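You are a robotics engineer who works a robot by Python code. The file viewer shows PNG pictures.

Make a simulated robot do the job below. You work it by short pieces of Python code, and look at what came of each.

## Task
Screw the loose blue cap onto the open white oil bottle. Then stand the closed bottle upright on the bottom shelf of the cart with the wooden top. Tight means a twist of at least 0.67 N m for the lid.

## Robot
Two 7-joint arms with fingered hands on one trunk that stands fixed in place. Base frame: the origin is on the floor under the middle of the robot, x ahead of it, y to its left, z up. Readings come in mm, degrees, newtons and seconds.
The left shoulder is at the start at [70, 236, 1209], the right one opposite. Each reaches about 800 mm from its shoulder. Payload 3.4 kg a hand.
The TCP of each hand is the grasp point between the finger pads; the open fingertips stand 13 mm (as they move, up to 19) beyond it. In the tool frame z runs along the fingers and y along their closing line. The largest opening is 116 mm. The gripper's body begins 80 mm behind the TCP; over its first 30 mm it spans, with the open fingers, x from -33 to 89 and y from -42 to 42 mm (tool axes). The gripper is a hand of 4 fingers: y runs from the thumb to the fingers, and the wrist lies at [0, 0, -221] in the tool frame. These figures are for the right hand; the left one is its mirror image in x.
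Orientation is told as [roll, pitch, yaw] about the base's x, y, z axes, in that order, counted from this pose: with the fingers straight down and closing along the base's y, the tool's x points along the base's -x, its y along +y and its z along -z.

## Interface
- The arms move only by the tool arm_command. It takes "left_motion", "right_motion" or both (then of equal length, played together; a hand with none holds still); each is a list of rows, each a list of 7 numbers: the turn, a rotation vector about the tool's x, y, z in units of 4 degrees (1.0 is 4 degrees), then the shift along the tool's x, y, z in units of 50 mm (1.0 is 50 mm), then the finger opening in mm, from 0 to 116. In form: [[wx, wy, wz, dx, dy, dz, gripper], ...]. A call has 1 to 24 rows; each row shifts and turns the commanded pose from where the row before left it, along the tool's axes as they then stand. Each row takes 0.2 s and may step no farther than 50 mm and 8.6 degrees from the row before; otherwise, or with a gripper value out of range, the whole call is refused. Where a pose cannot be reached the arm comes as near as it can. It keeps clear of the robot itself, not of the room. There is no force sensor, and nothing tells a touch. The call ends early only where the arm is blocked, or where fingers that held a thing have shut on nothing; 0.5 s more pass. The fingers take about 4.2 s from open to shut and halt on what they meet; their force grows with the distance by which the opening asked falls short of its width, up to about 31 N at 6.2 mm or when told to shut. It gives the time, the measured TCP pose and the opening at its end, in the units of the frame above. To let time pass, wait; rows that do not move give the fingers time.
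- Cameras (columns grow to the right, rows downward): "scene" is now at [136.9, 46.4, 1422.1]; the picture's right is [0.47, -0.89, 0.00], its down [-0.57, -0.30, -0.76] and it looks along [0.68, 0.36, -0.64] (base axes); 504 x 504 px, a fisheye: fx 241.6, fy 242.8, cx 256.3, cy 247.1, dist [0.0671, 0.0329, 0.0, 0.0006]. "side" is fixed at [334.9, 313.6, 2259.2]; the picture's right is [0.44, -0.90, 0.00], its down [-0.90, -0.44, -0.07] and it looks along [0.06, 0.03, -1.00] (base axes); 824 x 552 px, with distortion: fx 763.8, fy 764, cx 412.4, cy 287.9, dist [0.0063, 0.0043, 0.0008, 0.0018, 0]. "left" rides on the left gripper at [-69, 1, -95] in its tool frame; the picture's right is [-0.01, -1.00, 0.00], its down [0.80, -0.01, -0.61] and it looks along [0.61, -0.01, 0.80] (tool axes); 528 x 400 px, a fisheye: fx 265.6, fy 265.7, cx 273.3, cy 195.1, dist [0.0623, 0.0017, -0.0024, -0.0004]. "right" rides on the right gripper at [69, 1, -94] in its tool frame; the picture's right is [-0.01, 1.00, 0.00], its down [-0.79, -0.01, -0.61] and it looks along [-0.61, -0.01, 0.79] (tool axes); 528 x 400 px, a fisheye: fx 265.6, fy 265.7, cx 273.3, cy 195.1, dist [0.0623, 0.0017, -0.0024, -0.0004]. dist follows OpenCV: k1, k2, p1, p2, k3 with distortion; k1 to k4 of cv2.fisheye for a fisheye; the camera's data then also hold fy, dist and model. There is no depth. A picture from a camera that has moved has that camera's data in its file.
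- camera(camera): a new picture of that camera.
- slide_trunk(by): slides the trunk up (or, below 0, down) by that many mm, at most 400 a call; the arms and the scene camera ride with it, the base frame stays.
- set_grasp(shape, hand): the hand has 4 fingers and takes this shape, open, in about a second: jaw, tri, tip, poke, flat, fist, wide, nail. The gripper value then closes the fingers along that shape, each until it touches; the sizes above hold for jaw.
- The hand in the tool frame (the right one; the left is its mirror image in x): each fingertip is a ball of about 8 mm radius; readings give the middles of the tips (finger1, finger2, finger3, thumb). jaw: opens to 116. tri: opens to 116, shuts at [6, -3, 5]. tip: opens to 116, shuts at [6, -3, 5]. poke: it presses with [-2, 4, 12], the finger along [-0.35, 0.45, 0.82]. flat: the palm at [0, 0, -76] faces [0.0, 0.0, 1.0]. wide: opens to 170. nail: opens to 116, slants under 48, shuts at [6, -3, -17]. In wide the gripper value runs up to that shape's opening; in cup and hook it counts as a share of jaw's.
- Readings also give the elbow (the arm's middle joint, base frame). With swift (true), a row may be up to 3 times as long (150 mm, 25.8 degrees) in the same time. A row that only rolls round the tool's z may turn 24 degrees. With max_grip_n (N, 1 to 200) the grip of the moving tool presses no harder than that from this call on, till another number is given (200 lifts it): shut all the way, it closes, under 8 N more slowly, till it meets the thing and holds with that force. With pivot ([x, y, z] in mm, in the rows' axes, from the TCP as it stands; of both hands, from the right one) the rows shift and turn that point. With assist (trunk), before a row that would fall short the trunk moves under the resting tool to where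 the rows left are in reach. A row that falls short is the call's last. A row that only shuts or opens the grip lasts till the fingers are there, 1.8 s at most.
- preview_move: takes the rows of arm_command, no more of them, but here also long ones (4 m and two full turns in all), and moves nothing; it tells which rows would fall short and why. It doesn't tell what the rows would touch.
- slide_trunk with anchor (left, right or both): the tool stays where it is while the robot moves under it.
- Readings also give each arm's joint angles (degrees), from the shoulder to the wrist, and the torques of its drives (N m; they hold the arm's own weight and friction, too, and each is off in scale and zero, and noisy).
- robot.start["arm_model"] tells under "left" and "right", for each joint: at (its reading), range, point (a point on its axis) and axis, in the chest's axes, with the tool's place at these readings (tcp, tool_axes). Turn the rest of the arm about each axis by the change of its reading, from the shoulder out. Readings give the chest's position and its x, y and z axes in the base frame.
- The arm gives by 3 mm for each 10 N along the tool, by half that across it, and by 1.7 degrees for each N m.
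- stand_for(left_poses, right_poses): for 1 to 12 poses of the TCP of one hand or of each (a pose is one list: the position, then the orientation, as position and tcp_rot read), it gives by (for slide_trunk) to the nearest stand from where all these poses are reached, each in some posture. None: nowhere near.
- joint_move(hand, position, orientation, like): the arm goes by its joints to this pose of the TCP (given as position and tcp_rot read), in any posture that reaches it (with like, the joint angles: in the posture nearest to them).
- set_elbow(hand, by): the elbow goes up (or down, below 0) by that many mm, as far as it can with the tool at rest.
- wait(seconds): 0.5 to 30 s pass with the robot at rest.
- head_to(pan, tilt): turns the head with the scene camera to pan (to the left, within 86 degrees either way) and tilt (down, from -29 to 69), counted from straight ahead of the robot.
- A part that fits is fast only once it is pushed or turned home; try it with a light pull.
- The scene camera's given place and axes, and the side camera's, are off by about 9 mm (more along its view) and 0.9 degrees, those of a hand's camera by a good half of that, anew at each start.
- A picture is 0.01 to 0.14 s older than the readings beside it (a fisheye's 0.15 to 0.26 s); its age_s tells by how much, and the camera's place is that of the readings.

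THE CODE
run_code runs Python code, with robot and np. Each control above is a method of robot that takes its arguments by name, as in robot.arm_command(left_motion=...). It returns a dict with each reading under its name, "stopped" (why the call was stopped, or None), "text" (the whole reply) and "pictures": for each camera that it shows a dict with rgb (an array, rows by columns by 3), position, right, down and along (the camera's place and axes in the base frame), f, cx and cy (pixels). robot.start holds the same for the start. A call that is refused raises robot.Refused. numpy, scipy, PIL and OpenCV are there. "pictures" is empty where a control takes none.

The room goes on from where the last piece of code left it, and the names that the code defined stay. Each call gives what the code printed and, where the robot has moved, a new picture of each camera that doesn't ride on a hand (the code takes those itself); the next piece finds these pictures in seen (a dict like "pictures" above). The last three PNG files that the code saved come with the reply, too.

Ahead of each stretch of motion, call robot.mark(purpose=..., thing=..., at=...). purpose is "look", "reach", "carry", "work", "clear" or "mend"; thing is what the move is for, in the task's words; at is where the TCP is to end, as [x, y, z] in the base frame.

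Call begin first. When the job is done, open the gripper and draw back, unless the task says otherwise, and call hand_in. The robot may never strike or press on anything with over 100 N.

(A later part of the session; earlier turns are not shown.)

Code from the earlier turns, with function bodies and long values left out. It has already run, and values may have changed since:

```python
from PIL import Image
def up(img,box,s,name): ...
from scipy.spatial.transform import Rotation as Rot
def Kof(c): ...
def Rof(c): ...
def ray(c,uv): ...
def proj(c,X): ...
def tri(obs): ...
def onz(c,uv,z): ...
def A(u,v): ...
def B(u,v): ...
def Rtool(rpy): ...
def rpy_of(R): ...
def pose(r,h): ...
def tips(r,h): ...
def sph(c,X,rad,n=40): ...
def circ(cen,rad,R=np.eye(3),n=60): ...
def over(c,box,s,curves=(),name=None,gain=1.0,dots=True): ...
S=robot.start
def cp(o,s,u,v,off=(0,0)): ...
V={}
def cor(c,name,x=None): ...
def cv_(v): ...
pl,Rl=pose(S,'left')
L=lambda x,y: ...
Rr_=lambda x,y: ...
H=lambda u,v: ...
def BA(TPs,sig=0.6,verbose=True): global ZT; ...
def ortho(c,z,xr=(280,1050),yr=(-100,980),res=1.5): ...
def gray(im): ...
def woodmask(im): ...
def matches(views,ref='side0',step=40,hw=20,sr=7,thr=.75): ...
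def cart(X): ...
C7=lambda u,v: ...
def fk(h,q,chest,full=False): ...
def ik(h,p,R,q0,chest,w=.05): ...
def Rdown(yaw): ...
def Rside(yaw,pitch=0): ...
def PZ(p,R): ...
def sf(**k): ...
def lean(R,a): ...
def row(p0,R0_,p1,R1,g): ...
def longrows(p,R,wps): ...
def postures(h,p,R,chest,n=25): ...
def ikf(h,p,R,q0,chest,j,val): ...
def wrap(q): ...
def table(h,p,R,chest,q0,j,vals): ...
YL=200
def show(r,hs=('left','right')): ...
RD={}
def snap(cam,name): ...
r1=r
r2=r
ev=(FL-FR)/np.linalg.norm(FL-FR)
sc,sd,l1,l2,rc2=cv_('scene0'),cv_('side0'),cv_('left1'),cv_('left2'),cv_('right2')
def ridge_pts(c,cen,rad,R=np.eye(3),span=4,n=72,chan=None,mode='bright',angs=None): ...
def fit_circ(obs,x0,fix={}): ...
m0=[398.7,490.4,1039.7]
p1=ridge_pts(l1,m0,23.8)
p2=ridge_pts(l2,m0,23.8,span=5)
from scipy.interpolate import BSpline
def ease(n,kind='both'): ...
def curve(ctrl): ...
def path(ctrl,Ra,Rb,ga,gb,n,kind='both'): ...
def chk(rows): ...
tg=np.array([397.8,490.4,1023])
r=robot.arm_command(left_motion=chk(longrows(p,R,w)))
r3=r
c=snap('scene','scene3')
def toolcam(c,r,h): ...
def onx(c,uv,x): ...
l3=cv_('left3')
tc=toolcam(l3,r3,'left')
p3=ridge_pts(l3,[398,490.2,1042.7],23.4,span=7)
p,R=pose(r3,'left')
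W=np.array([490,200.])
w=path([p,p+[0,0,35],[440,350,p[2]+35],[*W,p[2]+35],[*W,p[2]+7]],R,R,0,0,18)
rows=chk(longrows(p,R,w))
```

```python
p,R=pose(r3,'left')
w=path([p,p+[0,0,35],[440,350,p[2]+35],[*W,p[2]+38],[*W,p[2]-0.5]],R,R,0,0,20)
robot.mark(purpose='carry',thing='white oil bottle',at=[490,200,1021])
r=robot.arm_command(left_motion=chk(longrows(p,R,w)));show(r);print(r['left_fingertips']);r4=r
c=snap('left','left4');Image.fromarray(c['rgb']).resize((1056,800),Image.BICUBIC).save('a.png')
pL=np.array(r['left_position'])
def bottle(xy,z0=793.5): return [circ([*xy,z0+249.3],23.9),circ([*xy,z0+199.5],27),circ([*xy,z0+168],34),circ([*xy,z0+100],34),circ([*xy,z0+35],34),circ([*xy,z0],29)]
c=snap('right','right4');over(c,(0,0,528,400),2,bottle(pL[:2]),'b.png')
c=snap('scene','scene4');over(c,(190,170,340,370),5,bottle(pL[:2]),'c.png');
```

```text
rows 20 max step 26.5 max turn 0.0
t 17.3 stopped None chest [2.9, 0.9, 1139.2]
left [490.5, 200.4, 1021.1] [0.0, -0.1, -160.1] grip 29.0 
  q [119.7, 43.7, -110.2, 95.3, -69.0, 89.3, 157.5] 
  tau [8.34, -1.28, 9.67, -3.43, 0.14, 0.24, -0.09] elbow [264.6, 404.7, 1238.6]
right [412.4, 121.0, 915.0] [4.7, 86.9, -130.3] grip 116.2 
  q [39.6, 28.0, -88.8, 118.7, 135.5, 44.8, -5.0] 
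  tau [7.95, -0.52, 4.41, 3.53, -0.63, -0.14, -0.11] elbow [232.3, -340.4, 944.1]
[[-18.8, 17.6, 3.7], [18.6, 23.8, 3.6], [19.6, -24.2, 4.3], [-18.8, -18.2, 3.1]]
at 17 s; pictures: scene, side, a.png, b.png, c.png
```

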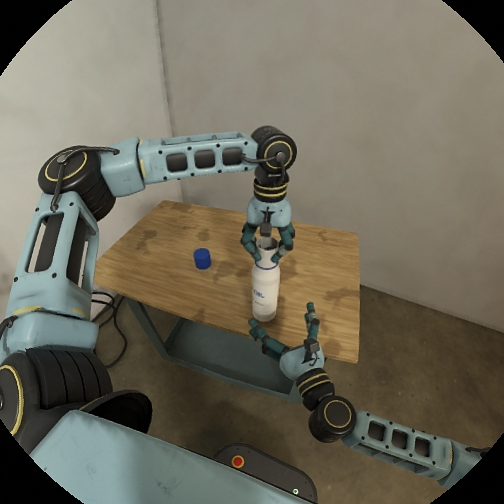

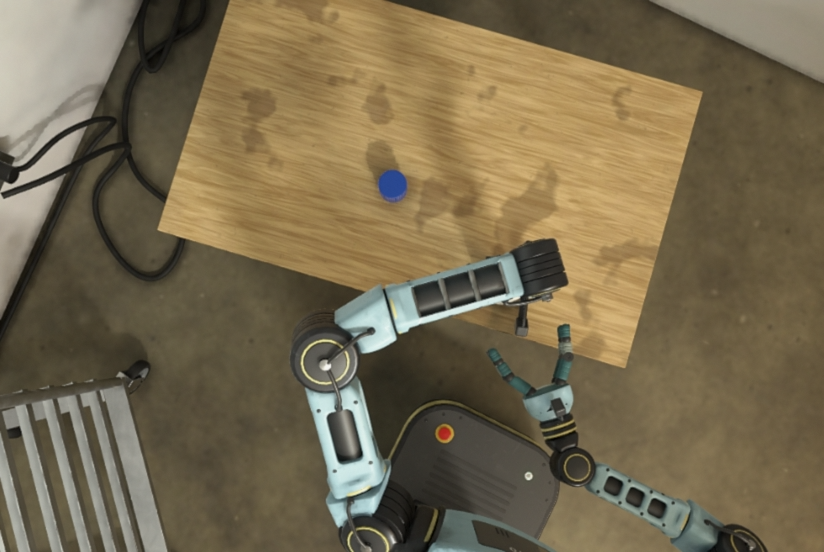

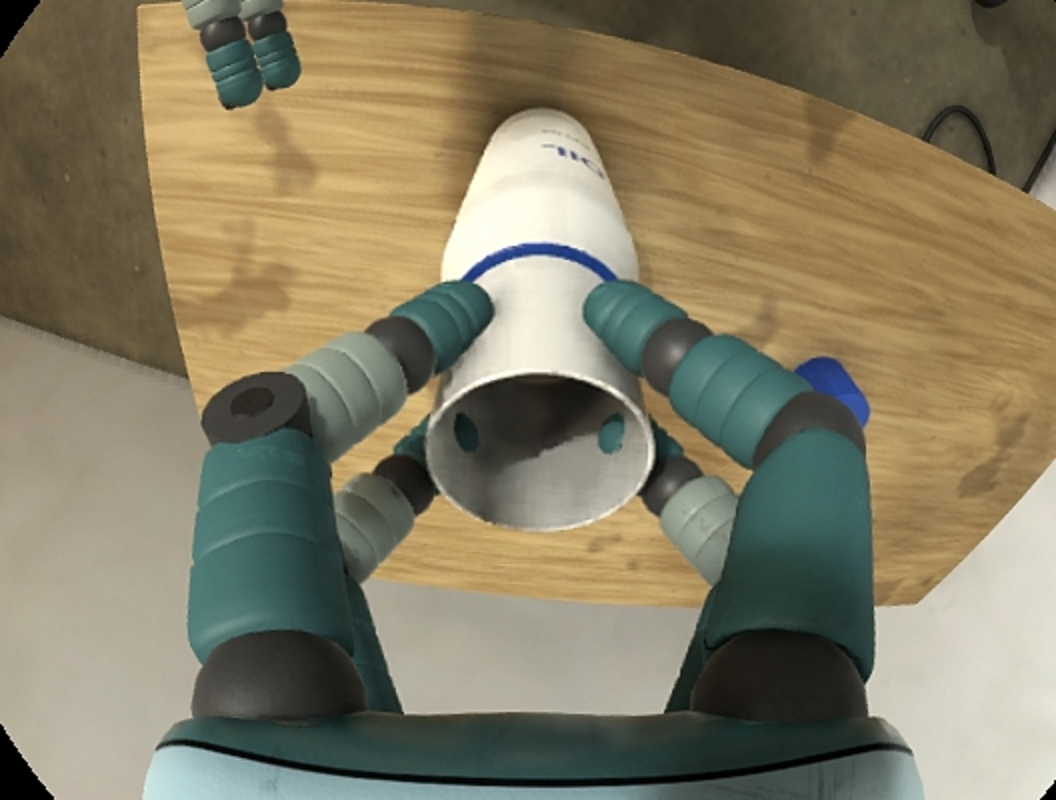

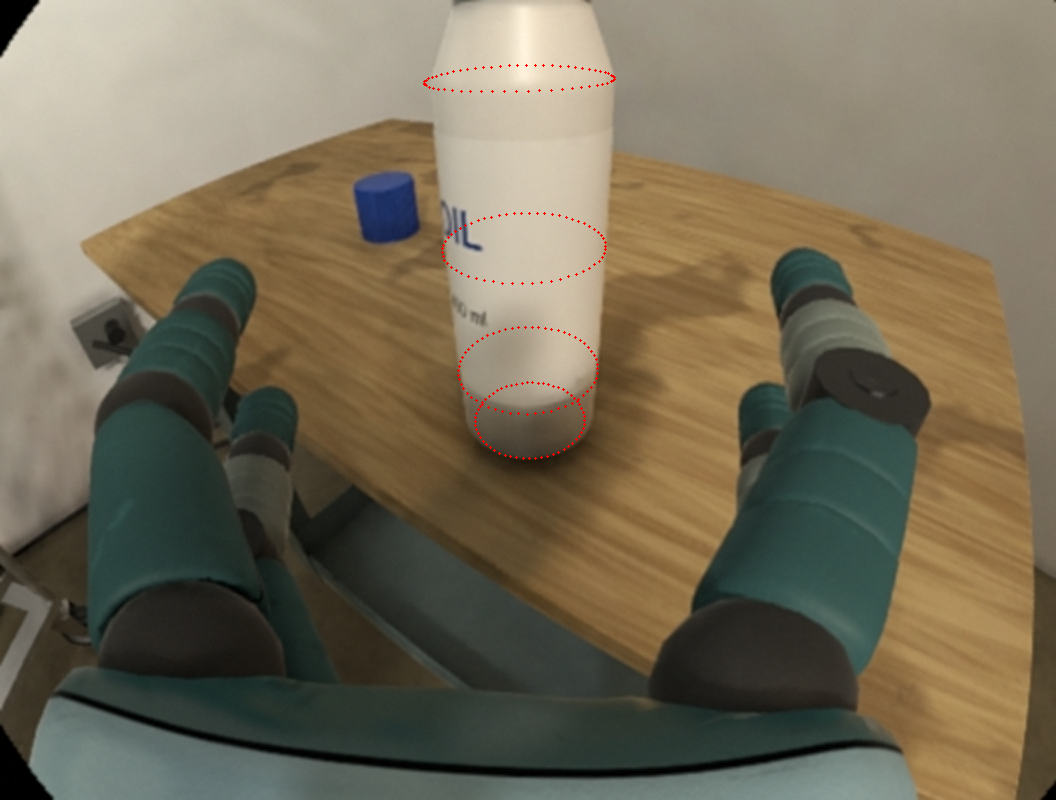

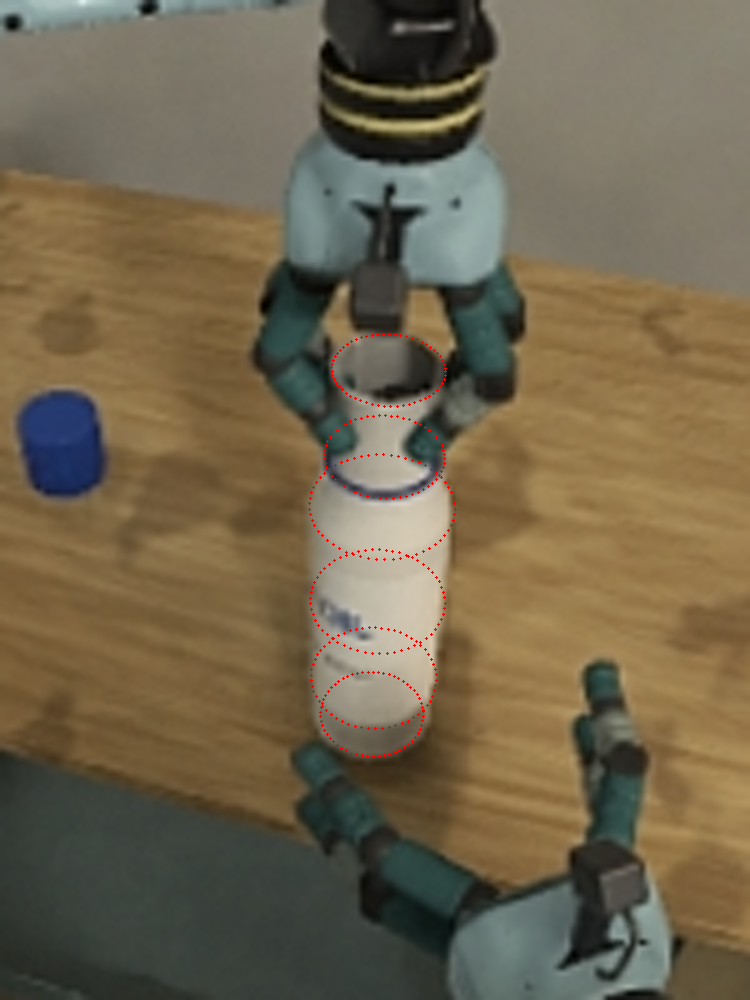

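```python
def onplane(c,uv,p0,n):
    o,d=ray(c,uv);return o+d*((p0-o)@n)/(d@n)
C6=lambda u,v: cp((120,210),6,u,v)
for z in (180,200,220,250):
    a=onz(rc2,C6(300,222),z);b=onz(sc,C7(400,268),z)
    print(z,'side wall top',cart(a),cart(b),'floor',cart(onplane(rc2,C6(340,295),a,ev)),cart(onplane(sc,C7(420,320),b,ev)))
pr_,Rr2=pose(r4,'right')
d45=np.array([.7071,.7071,0]);B0=np.array([491.3,200.7,912])
tg=B0+35*d45
w=path([pr_,tg],Rr2,Rside(45),116,100,10)+[(tg,Rside(45),0)]
rowsR=chk(longrows(pr_,Rr2,w));print(robot.preview_move(right_motion=rowsR)['text'])
```

```text
180 side wall top [191.7 372.5 180. ] [230.43 359.47 180.  ] floor [196.51 372.5   92.19] [225.78 359.47  96.82]
200 side wall top [184.97 355.32 200.  ] [221.9  349.13 200.  ] floor [189.65 355.32 114.36] [217.33 349.13 118.15]
220 side wall top [178.23 338.15 220.  ] [213.37 338.78 220.  ] floor [182.8  338.15 136.53] [208.87 338.78 139.48]
250 side wall top [168.13 312.39 250.  ] [200.58 323.26 250.  ] floor [172.51 312.39 169.79] [196.19 323.26 171.47]
rows 11 max step 22.7 max turn 0.5
every row is in reach
right fingertips at the last pose, as now bent (base frame): [[566.0, 183.0, 931.0], [566.0, 183.0, 893.0], [472.0, 277.0, 893.0], [473.0, 277.0, 931.0]]
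at 17 s; pictures: scene, side
```

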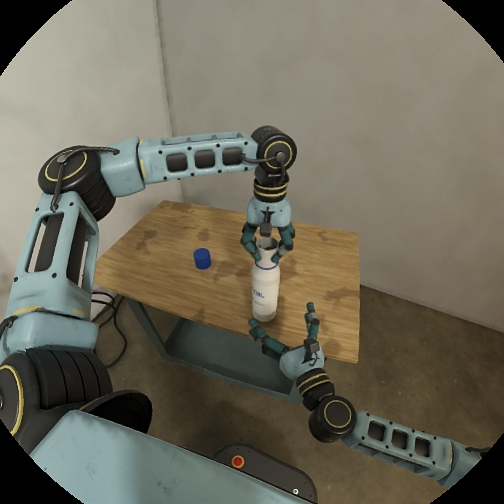

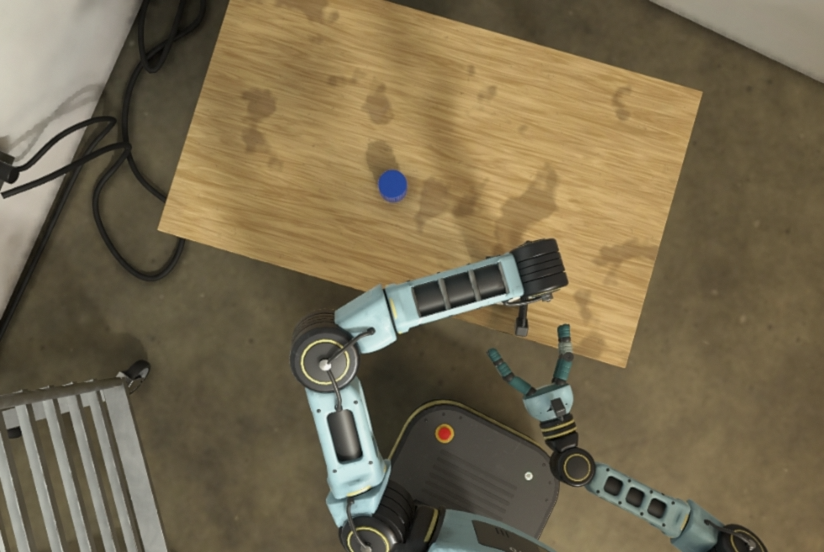

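```python
def tl(p,R,X): return p+np.array(X,float)@R.T
def seg(a,b,n=20): return np.linspace(a,b,n)
cur=[tl(pl,Rl,circ([0,0,z],35)) for z in (-125,-160)]+[tl(pl,Rl,seg([-89,0,-80],[-89,0,-110])),tl(pl,Rl,seg([-89,0,-80],[33,0,-80],40)),tl(pl,Rl,sph({'position':np.array([0,-300,0])},np.array([-69,1,-95.]),2,12))]
over(sc,(30,90,160,210),8,cur,'a.png')
sd4=cor(seen['side'],'side');sc4=cv_('scene4')
cur=[tl(pr_,Rr2,circ([0,0,z],35)) for z in (-125,-160)]+[tl(pr_,Rr2,seg([80,-20,-80],[80,20,-80])),tl(pr_,Rr2,seg([0,-42,-76],[0,42,-76]))]+[sph(sd4,X,8,20) for X in tips(r4,'right')]
over(sd4,(470,310,620,500),6,cur,'b.png');over(sc4,(240,295,370,450),7,cur,'c.png');
```

```text
at 17 s; pictures: a.png, b.png, c.png
```

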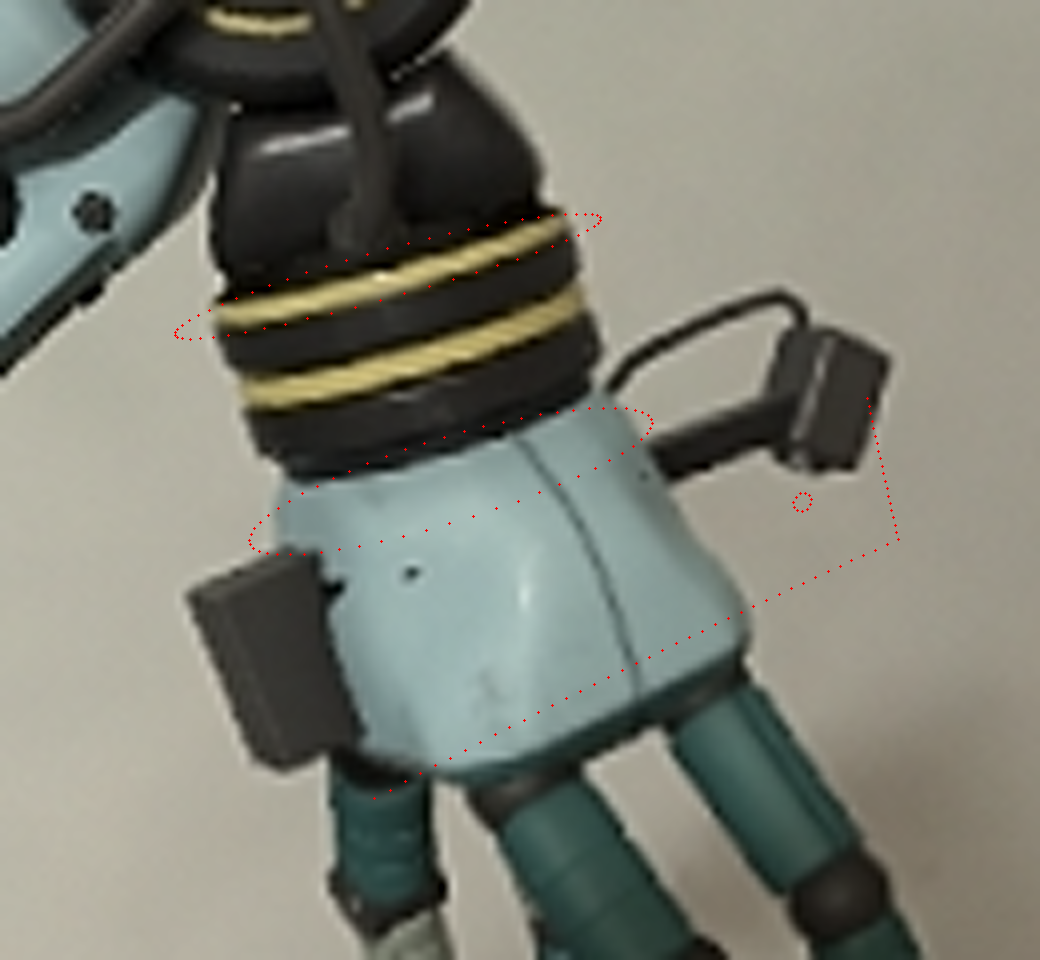

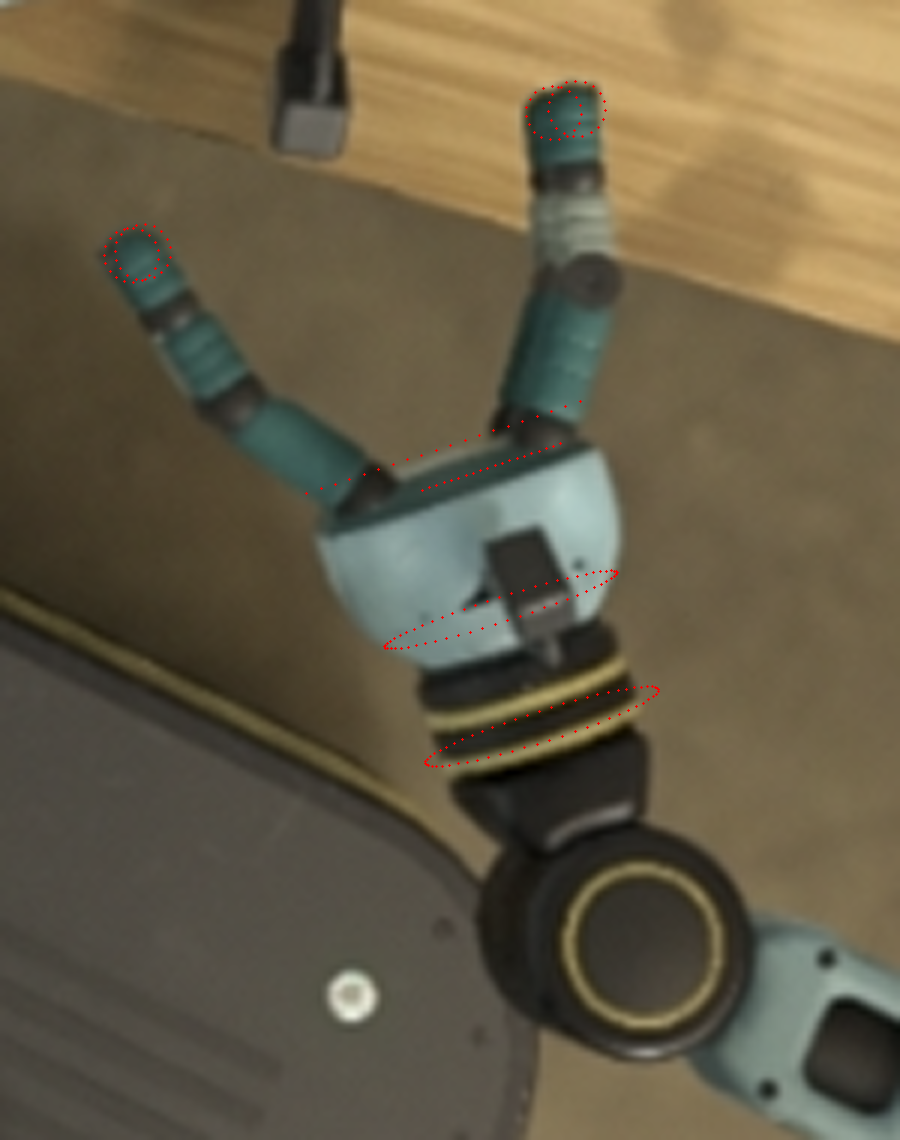

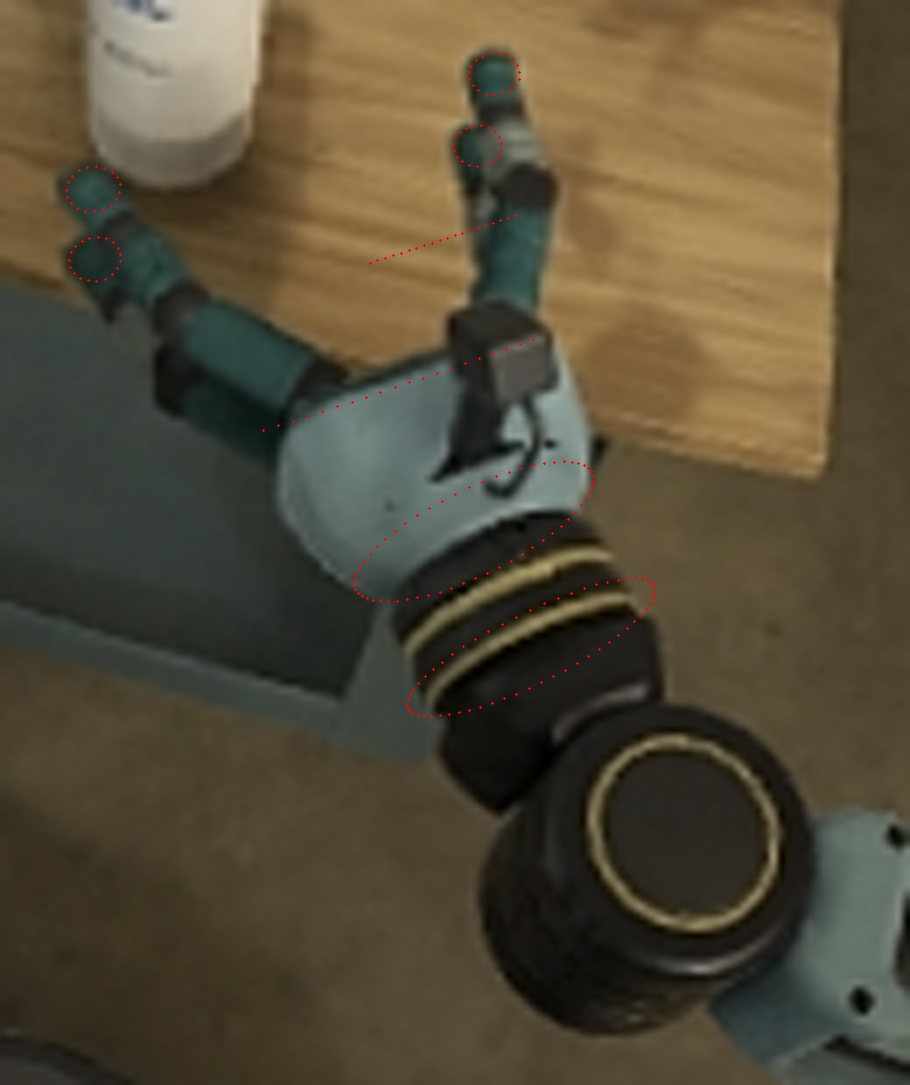

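```python
B0=np.array([491.3,200.7,931]);tg=B0+34*d45
w=path([pr_,pr_+50*d45+[0,0,16],tg],Rr2,Rside(45),116,100,10)+[(tg,Rside(45),0)]
robot.mark(purpose='reach',thing='white oil bottle',at=[float(a) for a in tg])
r=robot.arm_command(right_motion=chk(longrows(pr_,Rr2,w)+[[0,0,0,0,0,0,0]]*3));show(r);print(r['right_fingertips'],r['left_fingertips']);r5=r
c=snap('left','left5');Image.fromarray(c['rgb']).resize((1056,800),Image.BICUBIC).save('a.png')
c=snap('right','right5');over(c,(0,0,528,400),2,[],'b.png')
c=snap('scene','scene5');over(c,(190,170,340,370),5,bottle(pL[:2]),'c.png');
```

```text
rows 14 max step 22.8 max turn 0.5
t 23.9 stopped None chest [5.0, 0.6, 1138.8]
left [489.5, 198.9, 1023.6] [0.2, -0.5, -159.6] grip 28.8 
  q [119.8, 43.7, -110.1, 95.3, -68.5, 89.4, 158.2] 
  tau [8.52, 0.16, 8.38, -5.72, -2.13, -0.2, -0.3] elbow [264.3, 404.6, 1237.4]
right [517.3, 227.7, 931.6] [-53.4, 89.4, 171.2] grip 31.2 
  q [46.6, 2.8, -81.7, 83.8, 136.3, 33.2, 0.4] 
  tau [9.54, -3.93, 3.38, 5.66, -0.67, -0.51, -0.15] elbow [272.5, -221.4, 955.2]
[[18.6, 16.1, 0.8], [-19.3, 15.2, -0.4], [-19.2, -13.8, -0.6], [19.0, -15.0, 0.2]] [[-18.8, 17.6, 3.7], [18.6, 21.9, 4.4], [19.6, -24.2, 4.3], [-18.8, -18.2, 3.1]]
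at 24 s; pictures: scene, side, a.png, b.png, c.png
```

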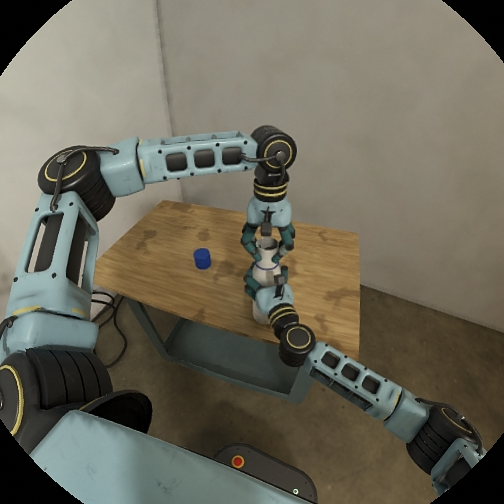

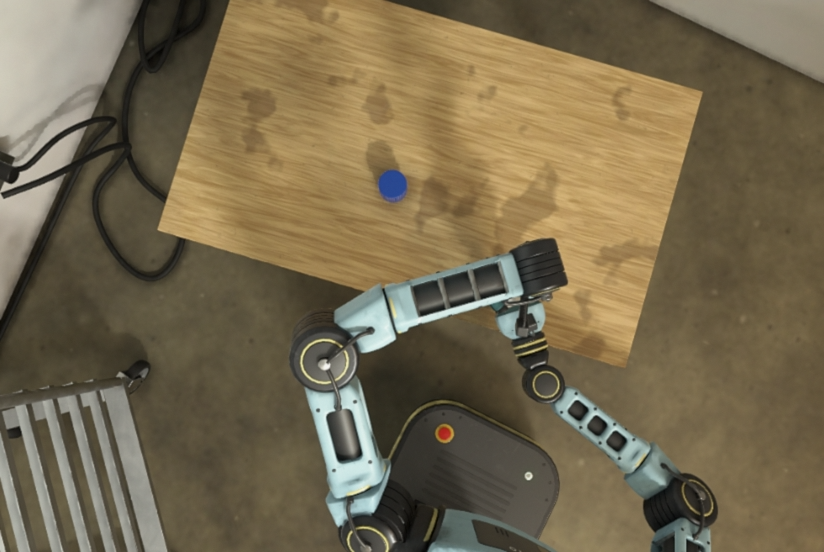

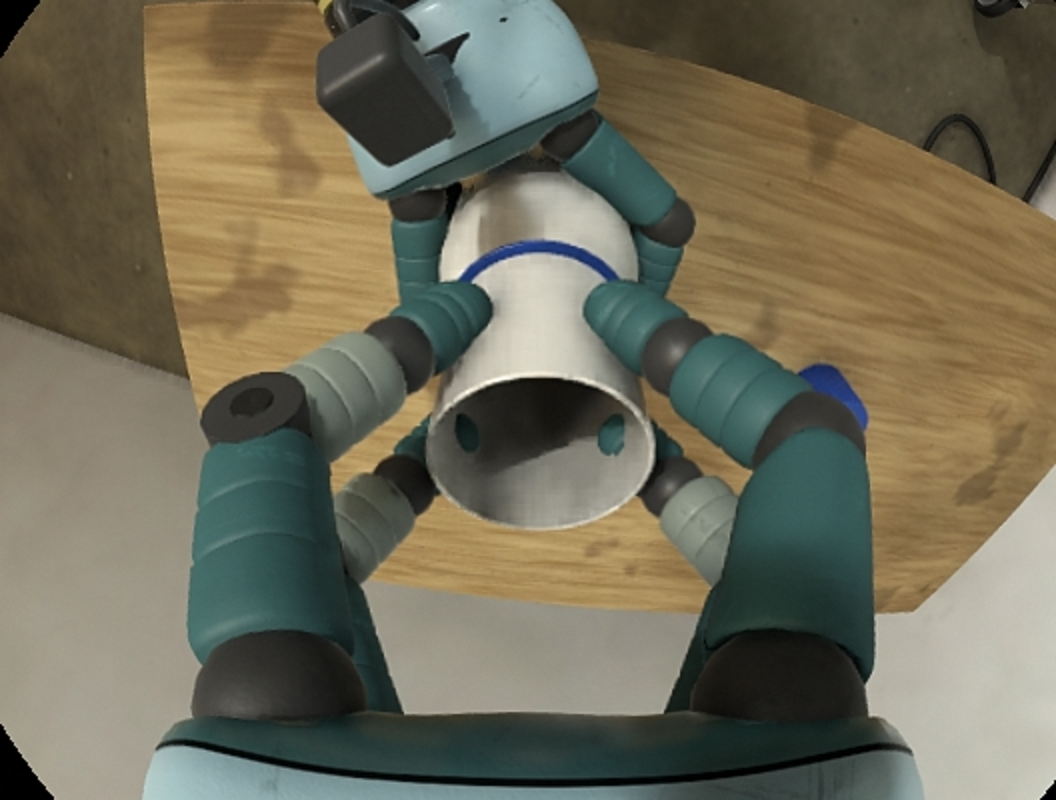

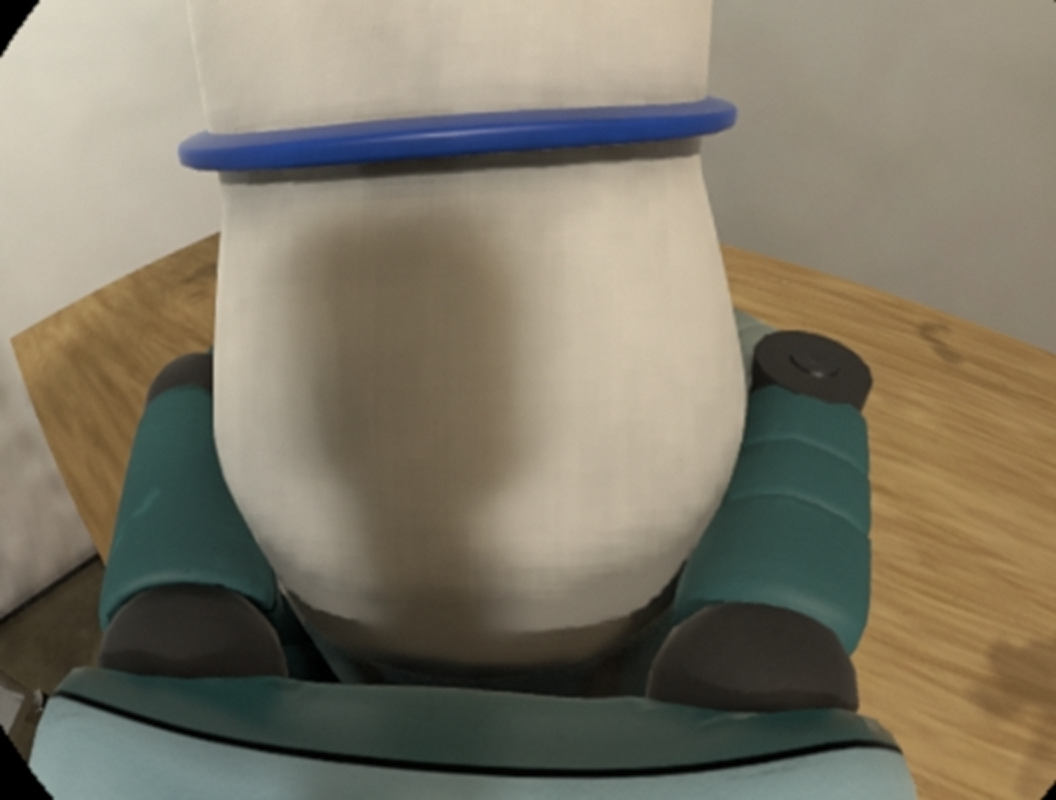

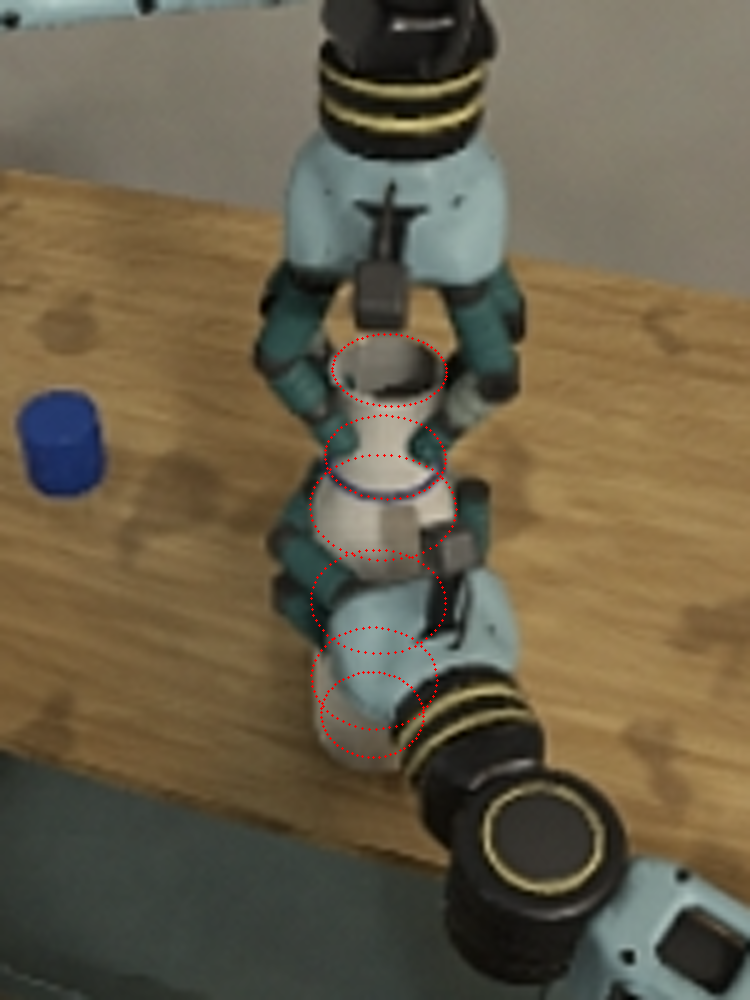

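```python
robot.mark(purpose='clear',thing='white oil bottle',at=[490,200,1021])
r=robot.arm_command(left_motion=[[0,0,0,0,0,0,70]]);show(r);print(r['right_fingertips'],r['left_fingertips']);r6=r
l6=snap('left','left6');Image.fromarray(l6['rgb']).resize((1056,800),Image.BICUBIC).save('a.png')
c=snap('right','right6');over(c,(0,0,528,400),2,[],'b.png')
c=snap('scene','scene6');over(c,(190,170,340,370),5,bottle([486,196]),'c.png');print(pose(r,'right')[1])
```

```text
t 25.2 stopped None chest [4.9, 0.4, 1138.8]
left [491.9, 199.9, 1021.4] [0.1, 0.0, -160.0] grip 70.2 
  q [119.7, 43.8, -110.2, 95.5, -69.1, 89.1, 157.8] 
  tau [8.01, -1.51, 8.84, -2.67, 0.09, 0.11, -0.06] elbow [264.3, 404.6, 1237.4]
right [515.0, 225.8, 931.2] [-134.7, 89.7, 90.5] grip 30.6 
  q [46.1, 3.3, -81.6, 84.3, 134.9, 32.7, 1.1] 
  tau [10.89, -4.55, 4.85, 4.05, -0.55, -0.03, -0.1] elbow [271.0, -223.4, 952.3]
[[18.6, 16.1, 0.8], [-19.3, 15.2, -0.4], [-19.2, -13.8, -0.6], [19.0, -15.0, 0.2]] [[-18.9, 43.7, 4.6], [18.5, 43.9, 4.2], [18.7, -42.3, 3.9], [-18.4, -44.1, 5.2]]
[[ 0.    0.71  0.7 ]
 [-0.01 -0.7   0.71]
 [ 1.   -0.    0.  ]]
at 25 s; pictures: scene, side, a.png, b.png, c.png
```

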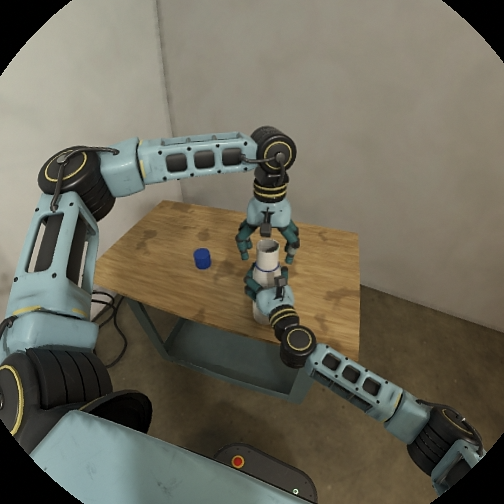

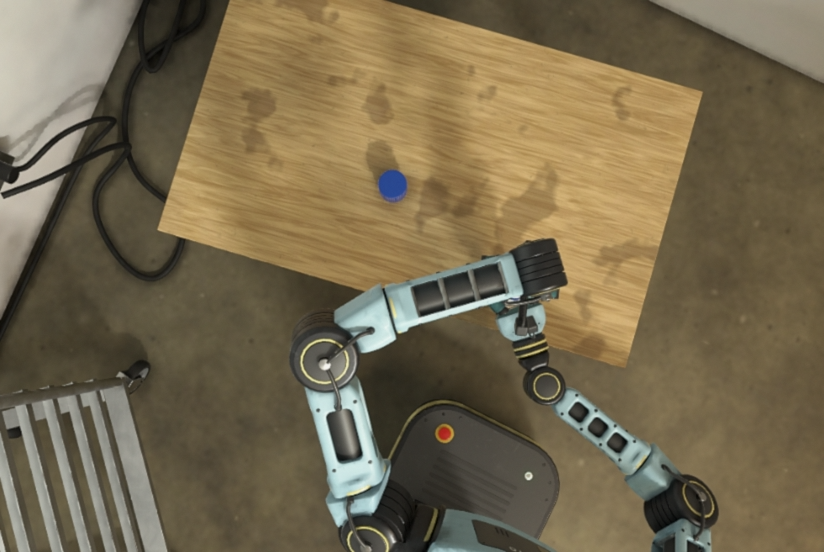

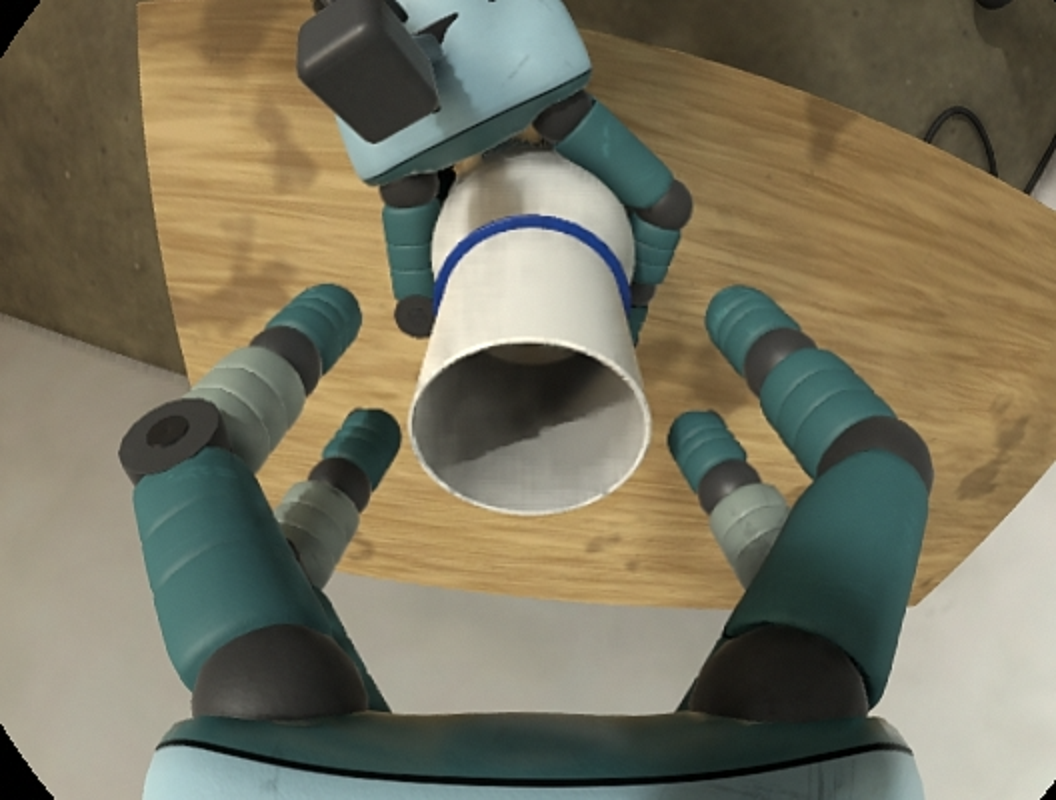

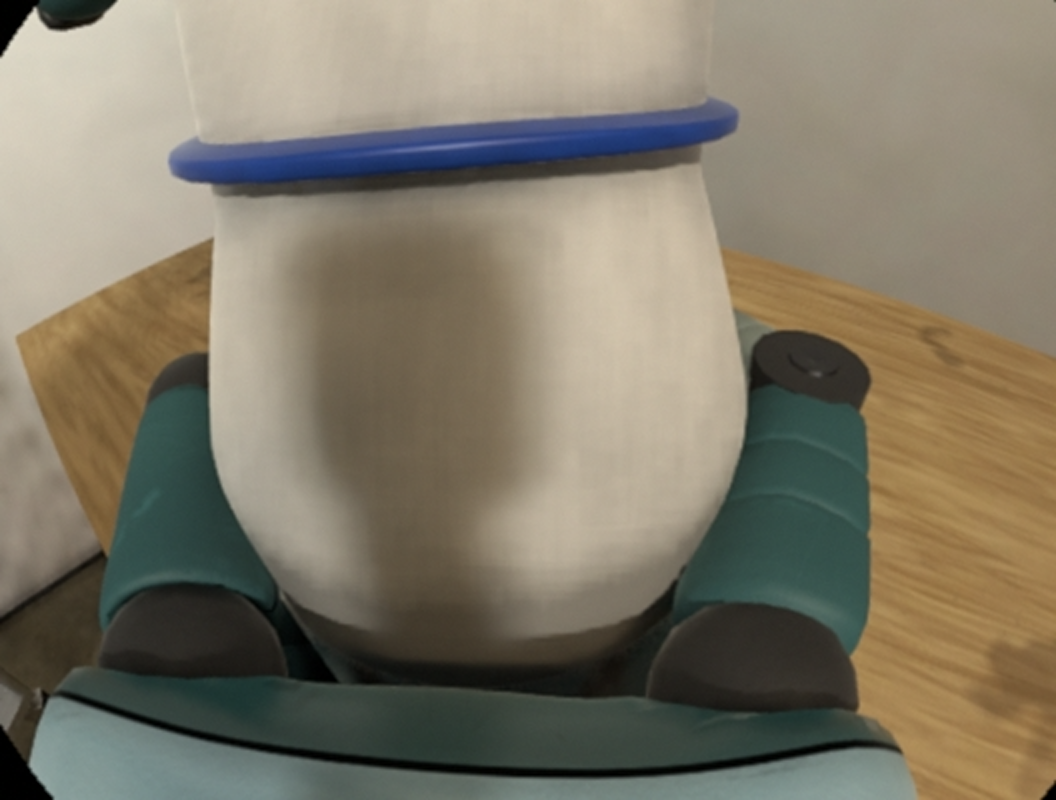

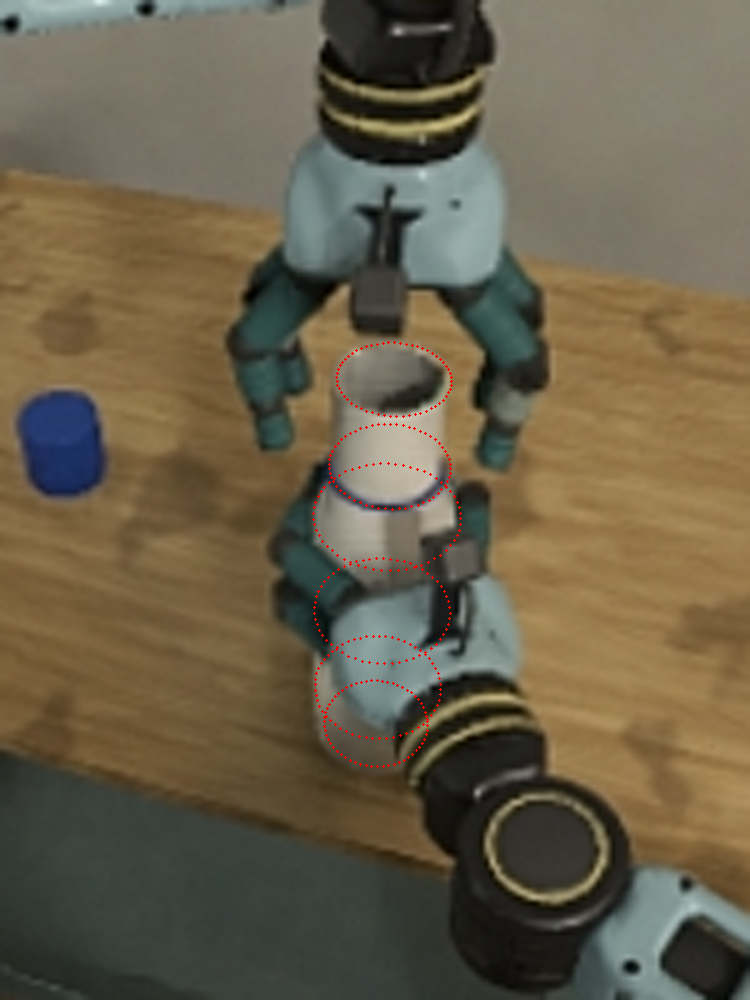

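```python
def blue(c):
    f=c['rgb'].astype(float);return (f[...,2]-f[...,0])
def rimfit(c,g):
    x=np.array(list(g)+[23.36])
    for sp in (8,4):
        pp=ridge_pts(c,x[:3],23.36,span=sp,n=120);x,e,n=fit_circ([(c,pp)],x,{3:23.36})
    return x,e,n
def ringfit(c,g,z):
    # inner edge of blue ring (white neck -> blue)
    pp=ridge_pts(c,[g[0],g[1],z],24,span=6,n=180,chan=-blue(c),mode='fall')
    X=np.array([onz(c,u,z) for u in pp]);d=X[:,:2]-g[:2];dc=c['position'][:2]-g[:2]
    k=(d@dc)/np.linalg.norm(d,axis=1)/np.linalg.norm(dc)>.5
    return fit_circ([(c,pp[k])],[g[0],g[1],z,24],{2:z,3:24})
for nm,g in (('left2',[397.5,490.5,1042.5]),('left3',[397.5,490.5,1042.5]),('left4',[490.5,200.5,1042.5]),('left6',[486,197,1042.5])):
    c=cv_(nm);x,e,n=rimfit(c,g);print(nm,x,round(e,2),n,ringfit(c,x,x[2]-49))
neck=x[:3].copy()
p,R=pose(r6,'left')
cx=np.array([569.5,469.5]);capT=np.r_[cx+3*Rdown(YL)[:2,0],875]
w=path([p,p+[0,0,62],[505,275,1090],[560,440,1010],[*capT[:2],925],capT],R,Rdown(YL),70,84,16)
rows=chk(longrows(p,R,w));print(np.array([a[0] for a in w]));print(robot.preview_move(left_motion=rows+[[0,0,0,0,0,1,80]])['text'])
```

```text
left2 [ 397.17  490.32 1042.9    23.36] 0.11 90 (array([397.27, 490.38, 993.9 ,  24.  ]), np.float64(0.041813476310618825), 60)
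left3 [ 398.14  490.85 1042.14   23.36] 0.14 83 (array([397.46, 490.51, 993.14,  24.  ]), np.float64(0.03855598840521601), 48)
left4 [ 493.43  202.85 1042.45   23.36] 0.09 103 (array([492.64, 202.65, 993.45,  24.  ]), np.float64(0.056564578985589975), 50)
left6 [ 487.59  198.69 1041.71   23.36] 0.17 115 (array([486.54, 198.1 , 992.71,  24.  ]), np.float64(0.04441054767403685), 61)
rows 16 max step 43.4 max turn 0.0
[[ 491.91  199.95 1025.67]
 [ 492.04  200.71 1038.31]
 [ 492.75  204.76 1058.41]
 [ 495.41  220.03 1080.72]
 [ 501.39  251.98 1086.53]
 [ 510.83  288.32 1078.53]
 [ 522.21  325.9  1064.44]
 [ 534.55  363.66 1046.96]
 [ 546.72  399.9  1026.46]
 [ 557.59  431.64 1001.74]
 [ 565.53  453.66  971.53]
 [ 569.47  463.46  939.55]
 [ 571.41  468.26  912.39]
 [ 572.14  470.08  891.93]
 [ 572.31  470.5   879.27]
 [ 572.32  470.53  875.  ]]
every row is in reach
left fingertips at the last pose, as now bent (base frame): [[567.0, 424.0, 823.0], [603.0, 437.0, 823.0], [573.0, 519.0, 823.0], [537.0, 507.0, 822.0]]
at 25 s; pictures: scene, side
```

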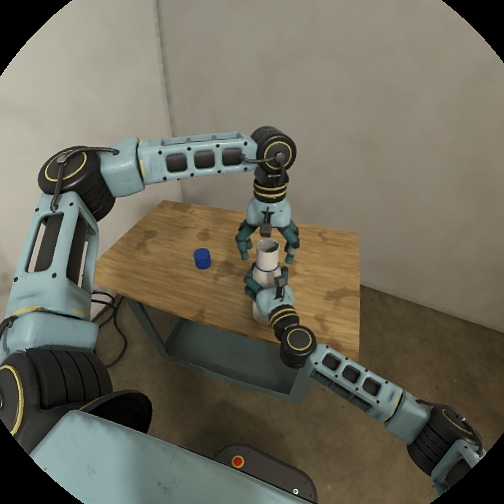

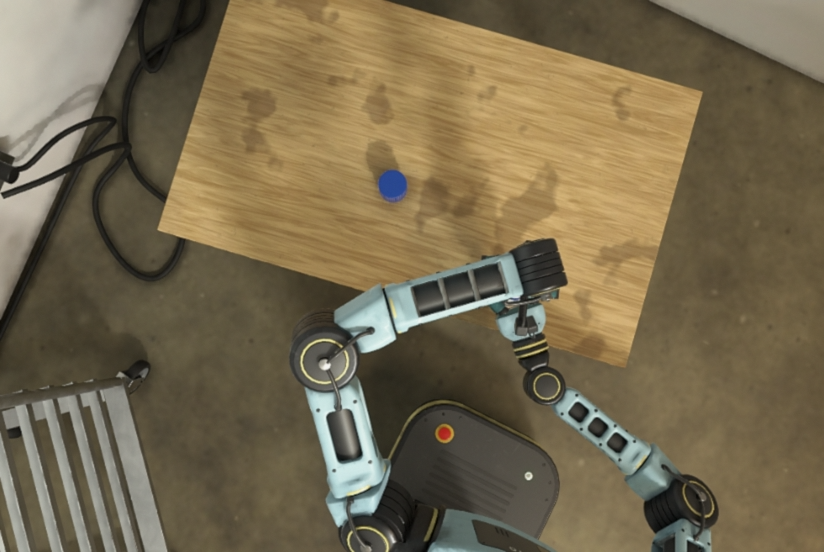

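```python
w=path([p,p+[-2,0,66],[505,275,1092],[560,440,1010],[*capT[:2],925],capT],R,Rdown(YL),70,84,17)
robot.mark(purpose='reach',thing='blue cap',at=[572,470,824])
r=robot.arm_command(left_motion=chk(longrows(p,R,w)));show(r);r7=r
l7=snap('left','left7');over(l7,(0,0,528,400),2,[circ([*cx,841],26.7),circ([*cx,793.5],26.7)],'a.png')
for nm,rr in (('left0',S),('left1',r1),('left2',r2),('left3',r3),('left4',r4),('left5',r5),('left6',r6),('left7',r7)):
    t=toolcam(V[nm][1],rr,'left');print(nm,t['position'],np.round(t['along']*100,2),np.round(t['right']*100,2))
```

```text
rows 17 max step 41.4 max turn 0.0
t 29.1 stopped None chest [5.2, 1.1, 1138.3]
left [572.3, 471.1, 876.6] [0.1, 0.0, -160.0] grip 84.0 
  q [96.0, 48.8, -112.7, 47.6, -74.6, 79.2, 106.7] 
  tau [8.67, -0.89, 6.36, -2.05, 0.02, 0.04, -0.03] elbow [269.9, 425.2, 1149.5]
right [515.0, 225.9, 931.2] [-134.6, 89.7, 90.2] grip 30.6 
  q [46.2, 3.4, -81.6, 84.6, 135.1, 32.8, 1.0] 
  tau [10.54, -4.66, 5.25, 4.27, -0.62, -0.05, -0.08] elbow [271.1, -223.1, 952.1]
left0 [-69.9    0.63 -94.6 ] [60.9  -0.45 79.32] [  -0.94 -100.      0.14]
left1 [-68.26   0.81 -94.18] [60.65 -0.59 79.51] [ -0.97 -99.99  -0.  ]
left2 [-70.31   0.45 -94.38] [60.6  -0.57 79.54] [  -0.9  -100.     -0.03]
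left3 [-71.91   1.19 -95.08] [60.66 -0.34 79.5 ] [  -0.73 -100.      0.14]
left4 [-69.24   0.73 -95.98] [60.79 -0.62 79.39] [ -0.8  -99.99  -0.16]
left5 [-67.98   0.74 -93.71] [60.49 -0.64 79.62] [ -1.11 -99.99   0.04]
left6 [-69.68  -0.19 -94.2 ] [60.65 -0.6  79.51] [  -1.02 -100.      0.02]
left7 [-69.29   1.66 -94.7 ] [60.64 -0.69 79.52] [  -1.16 -100.      0.02]
at 29 s; pictures: scene, side, a.png
```

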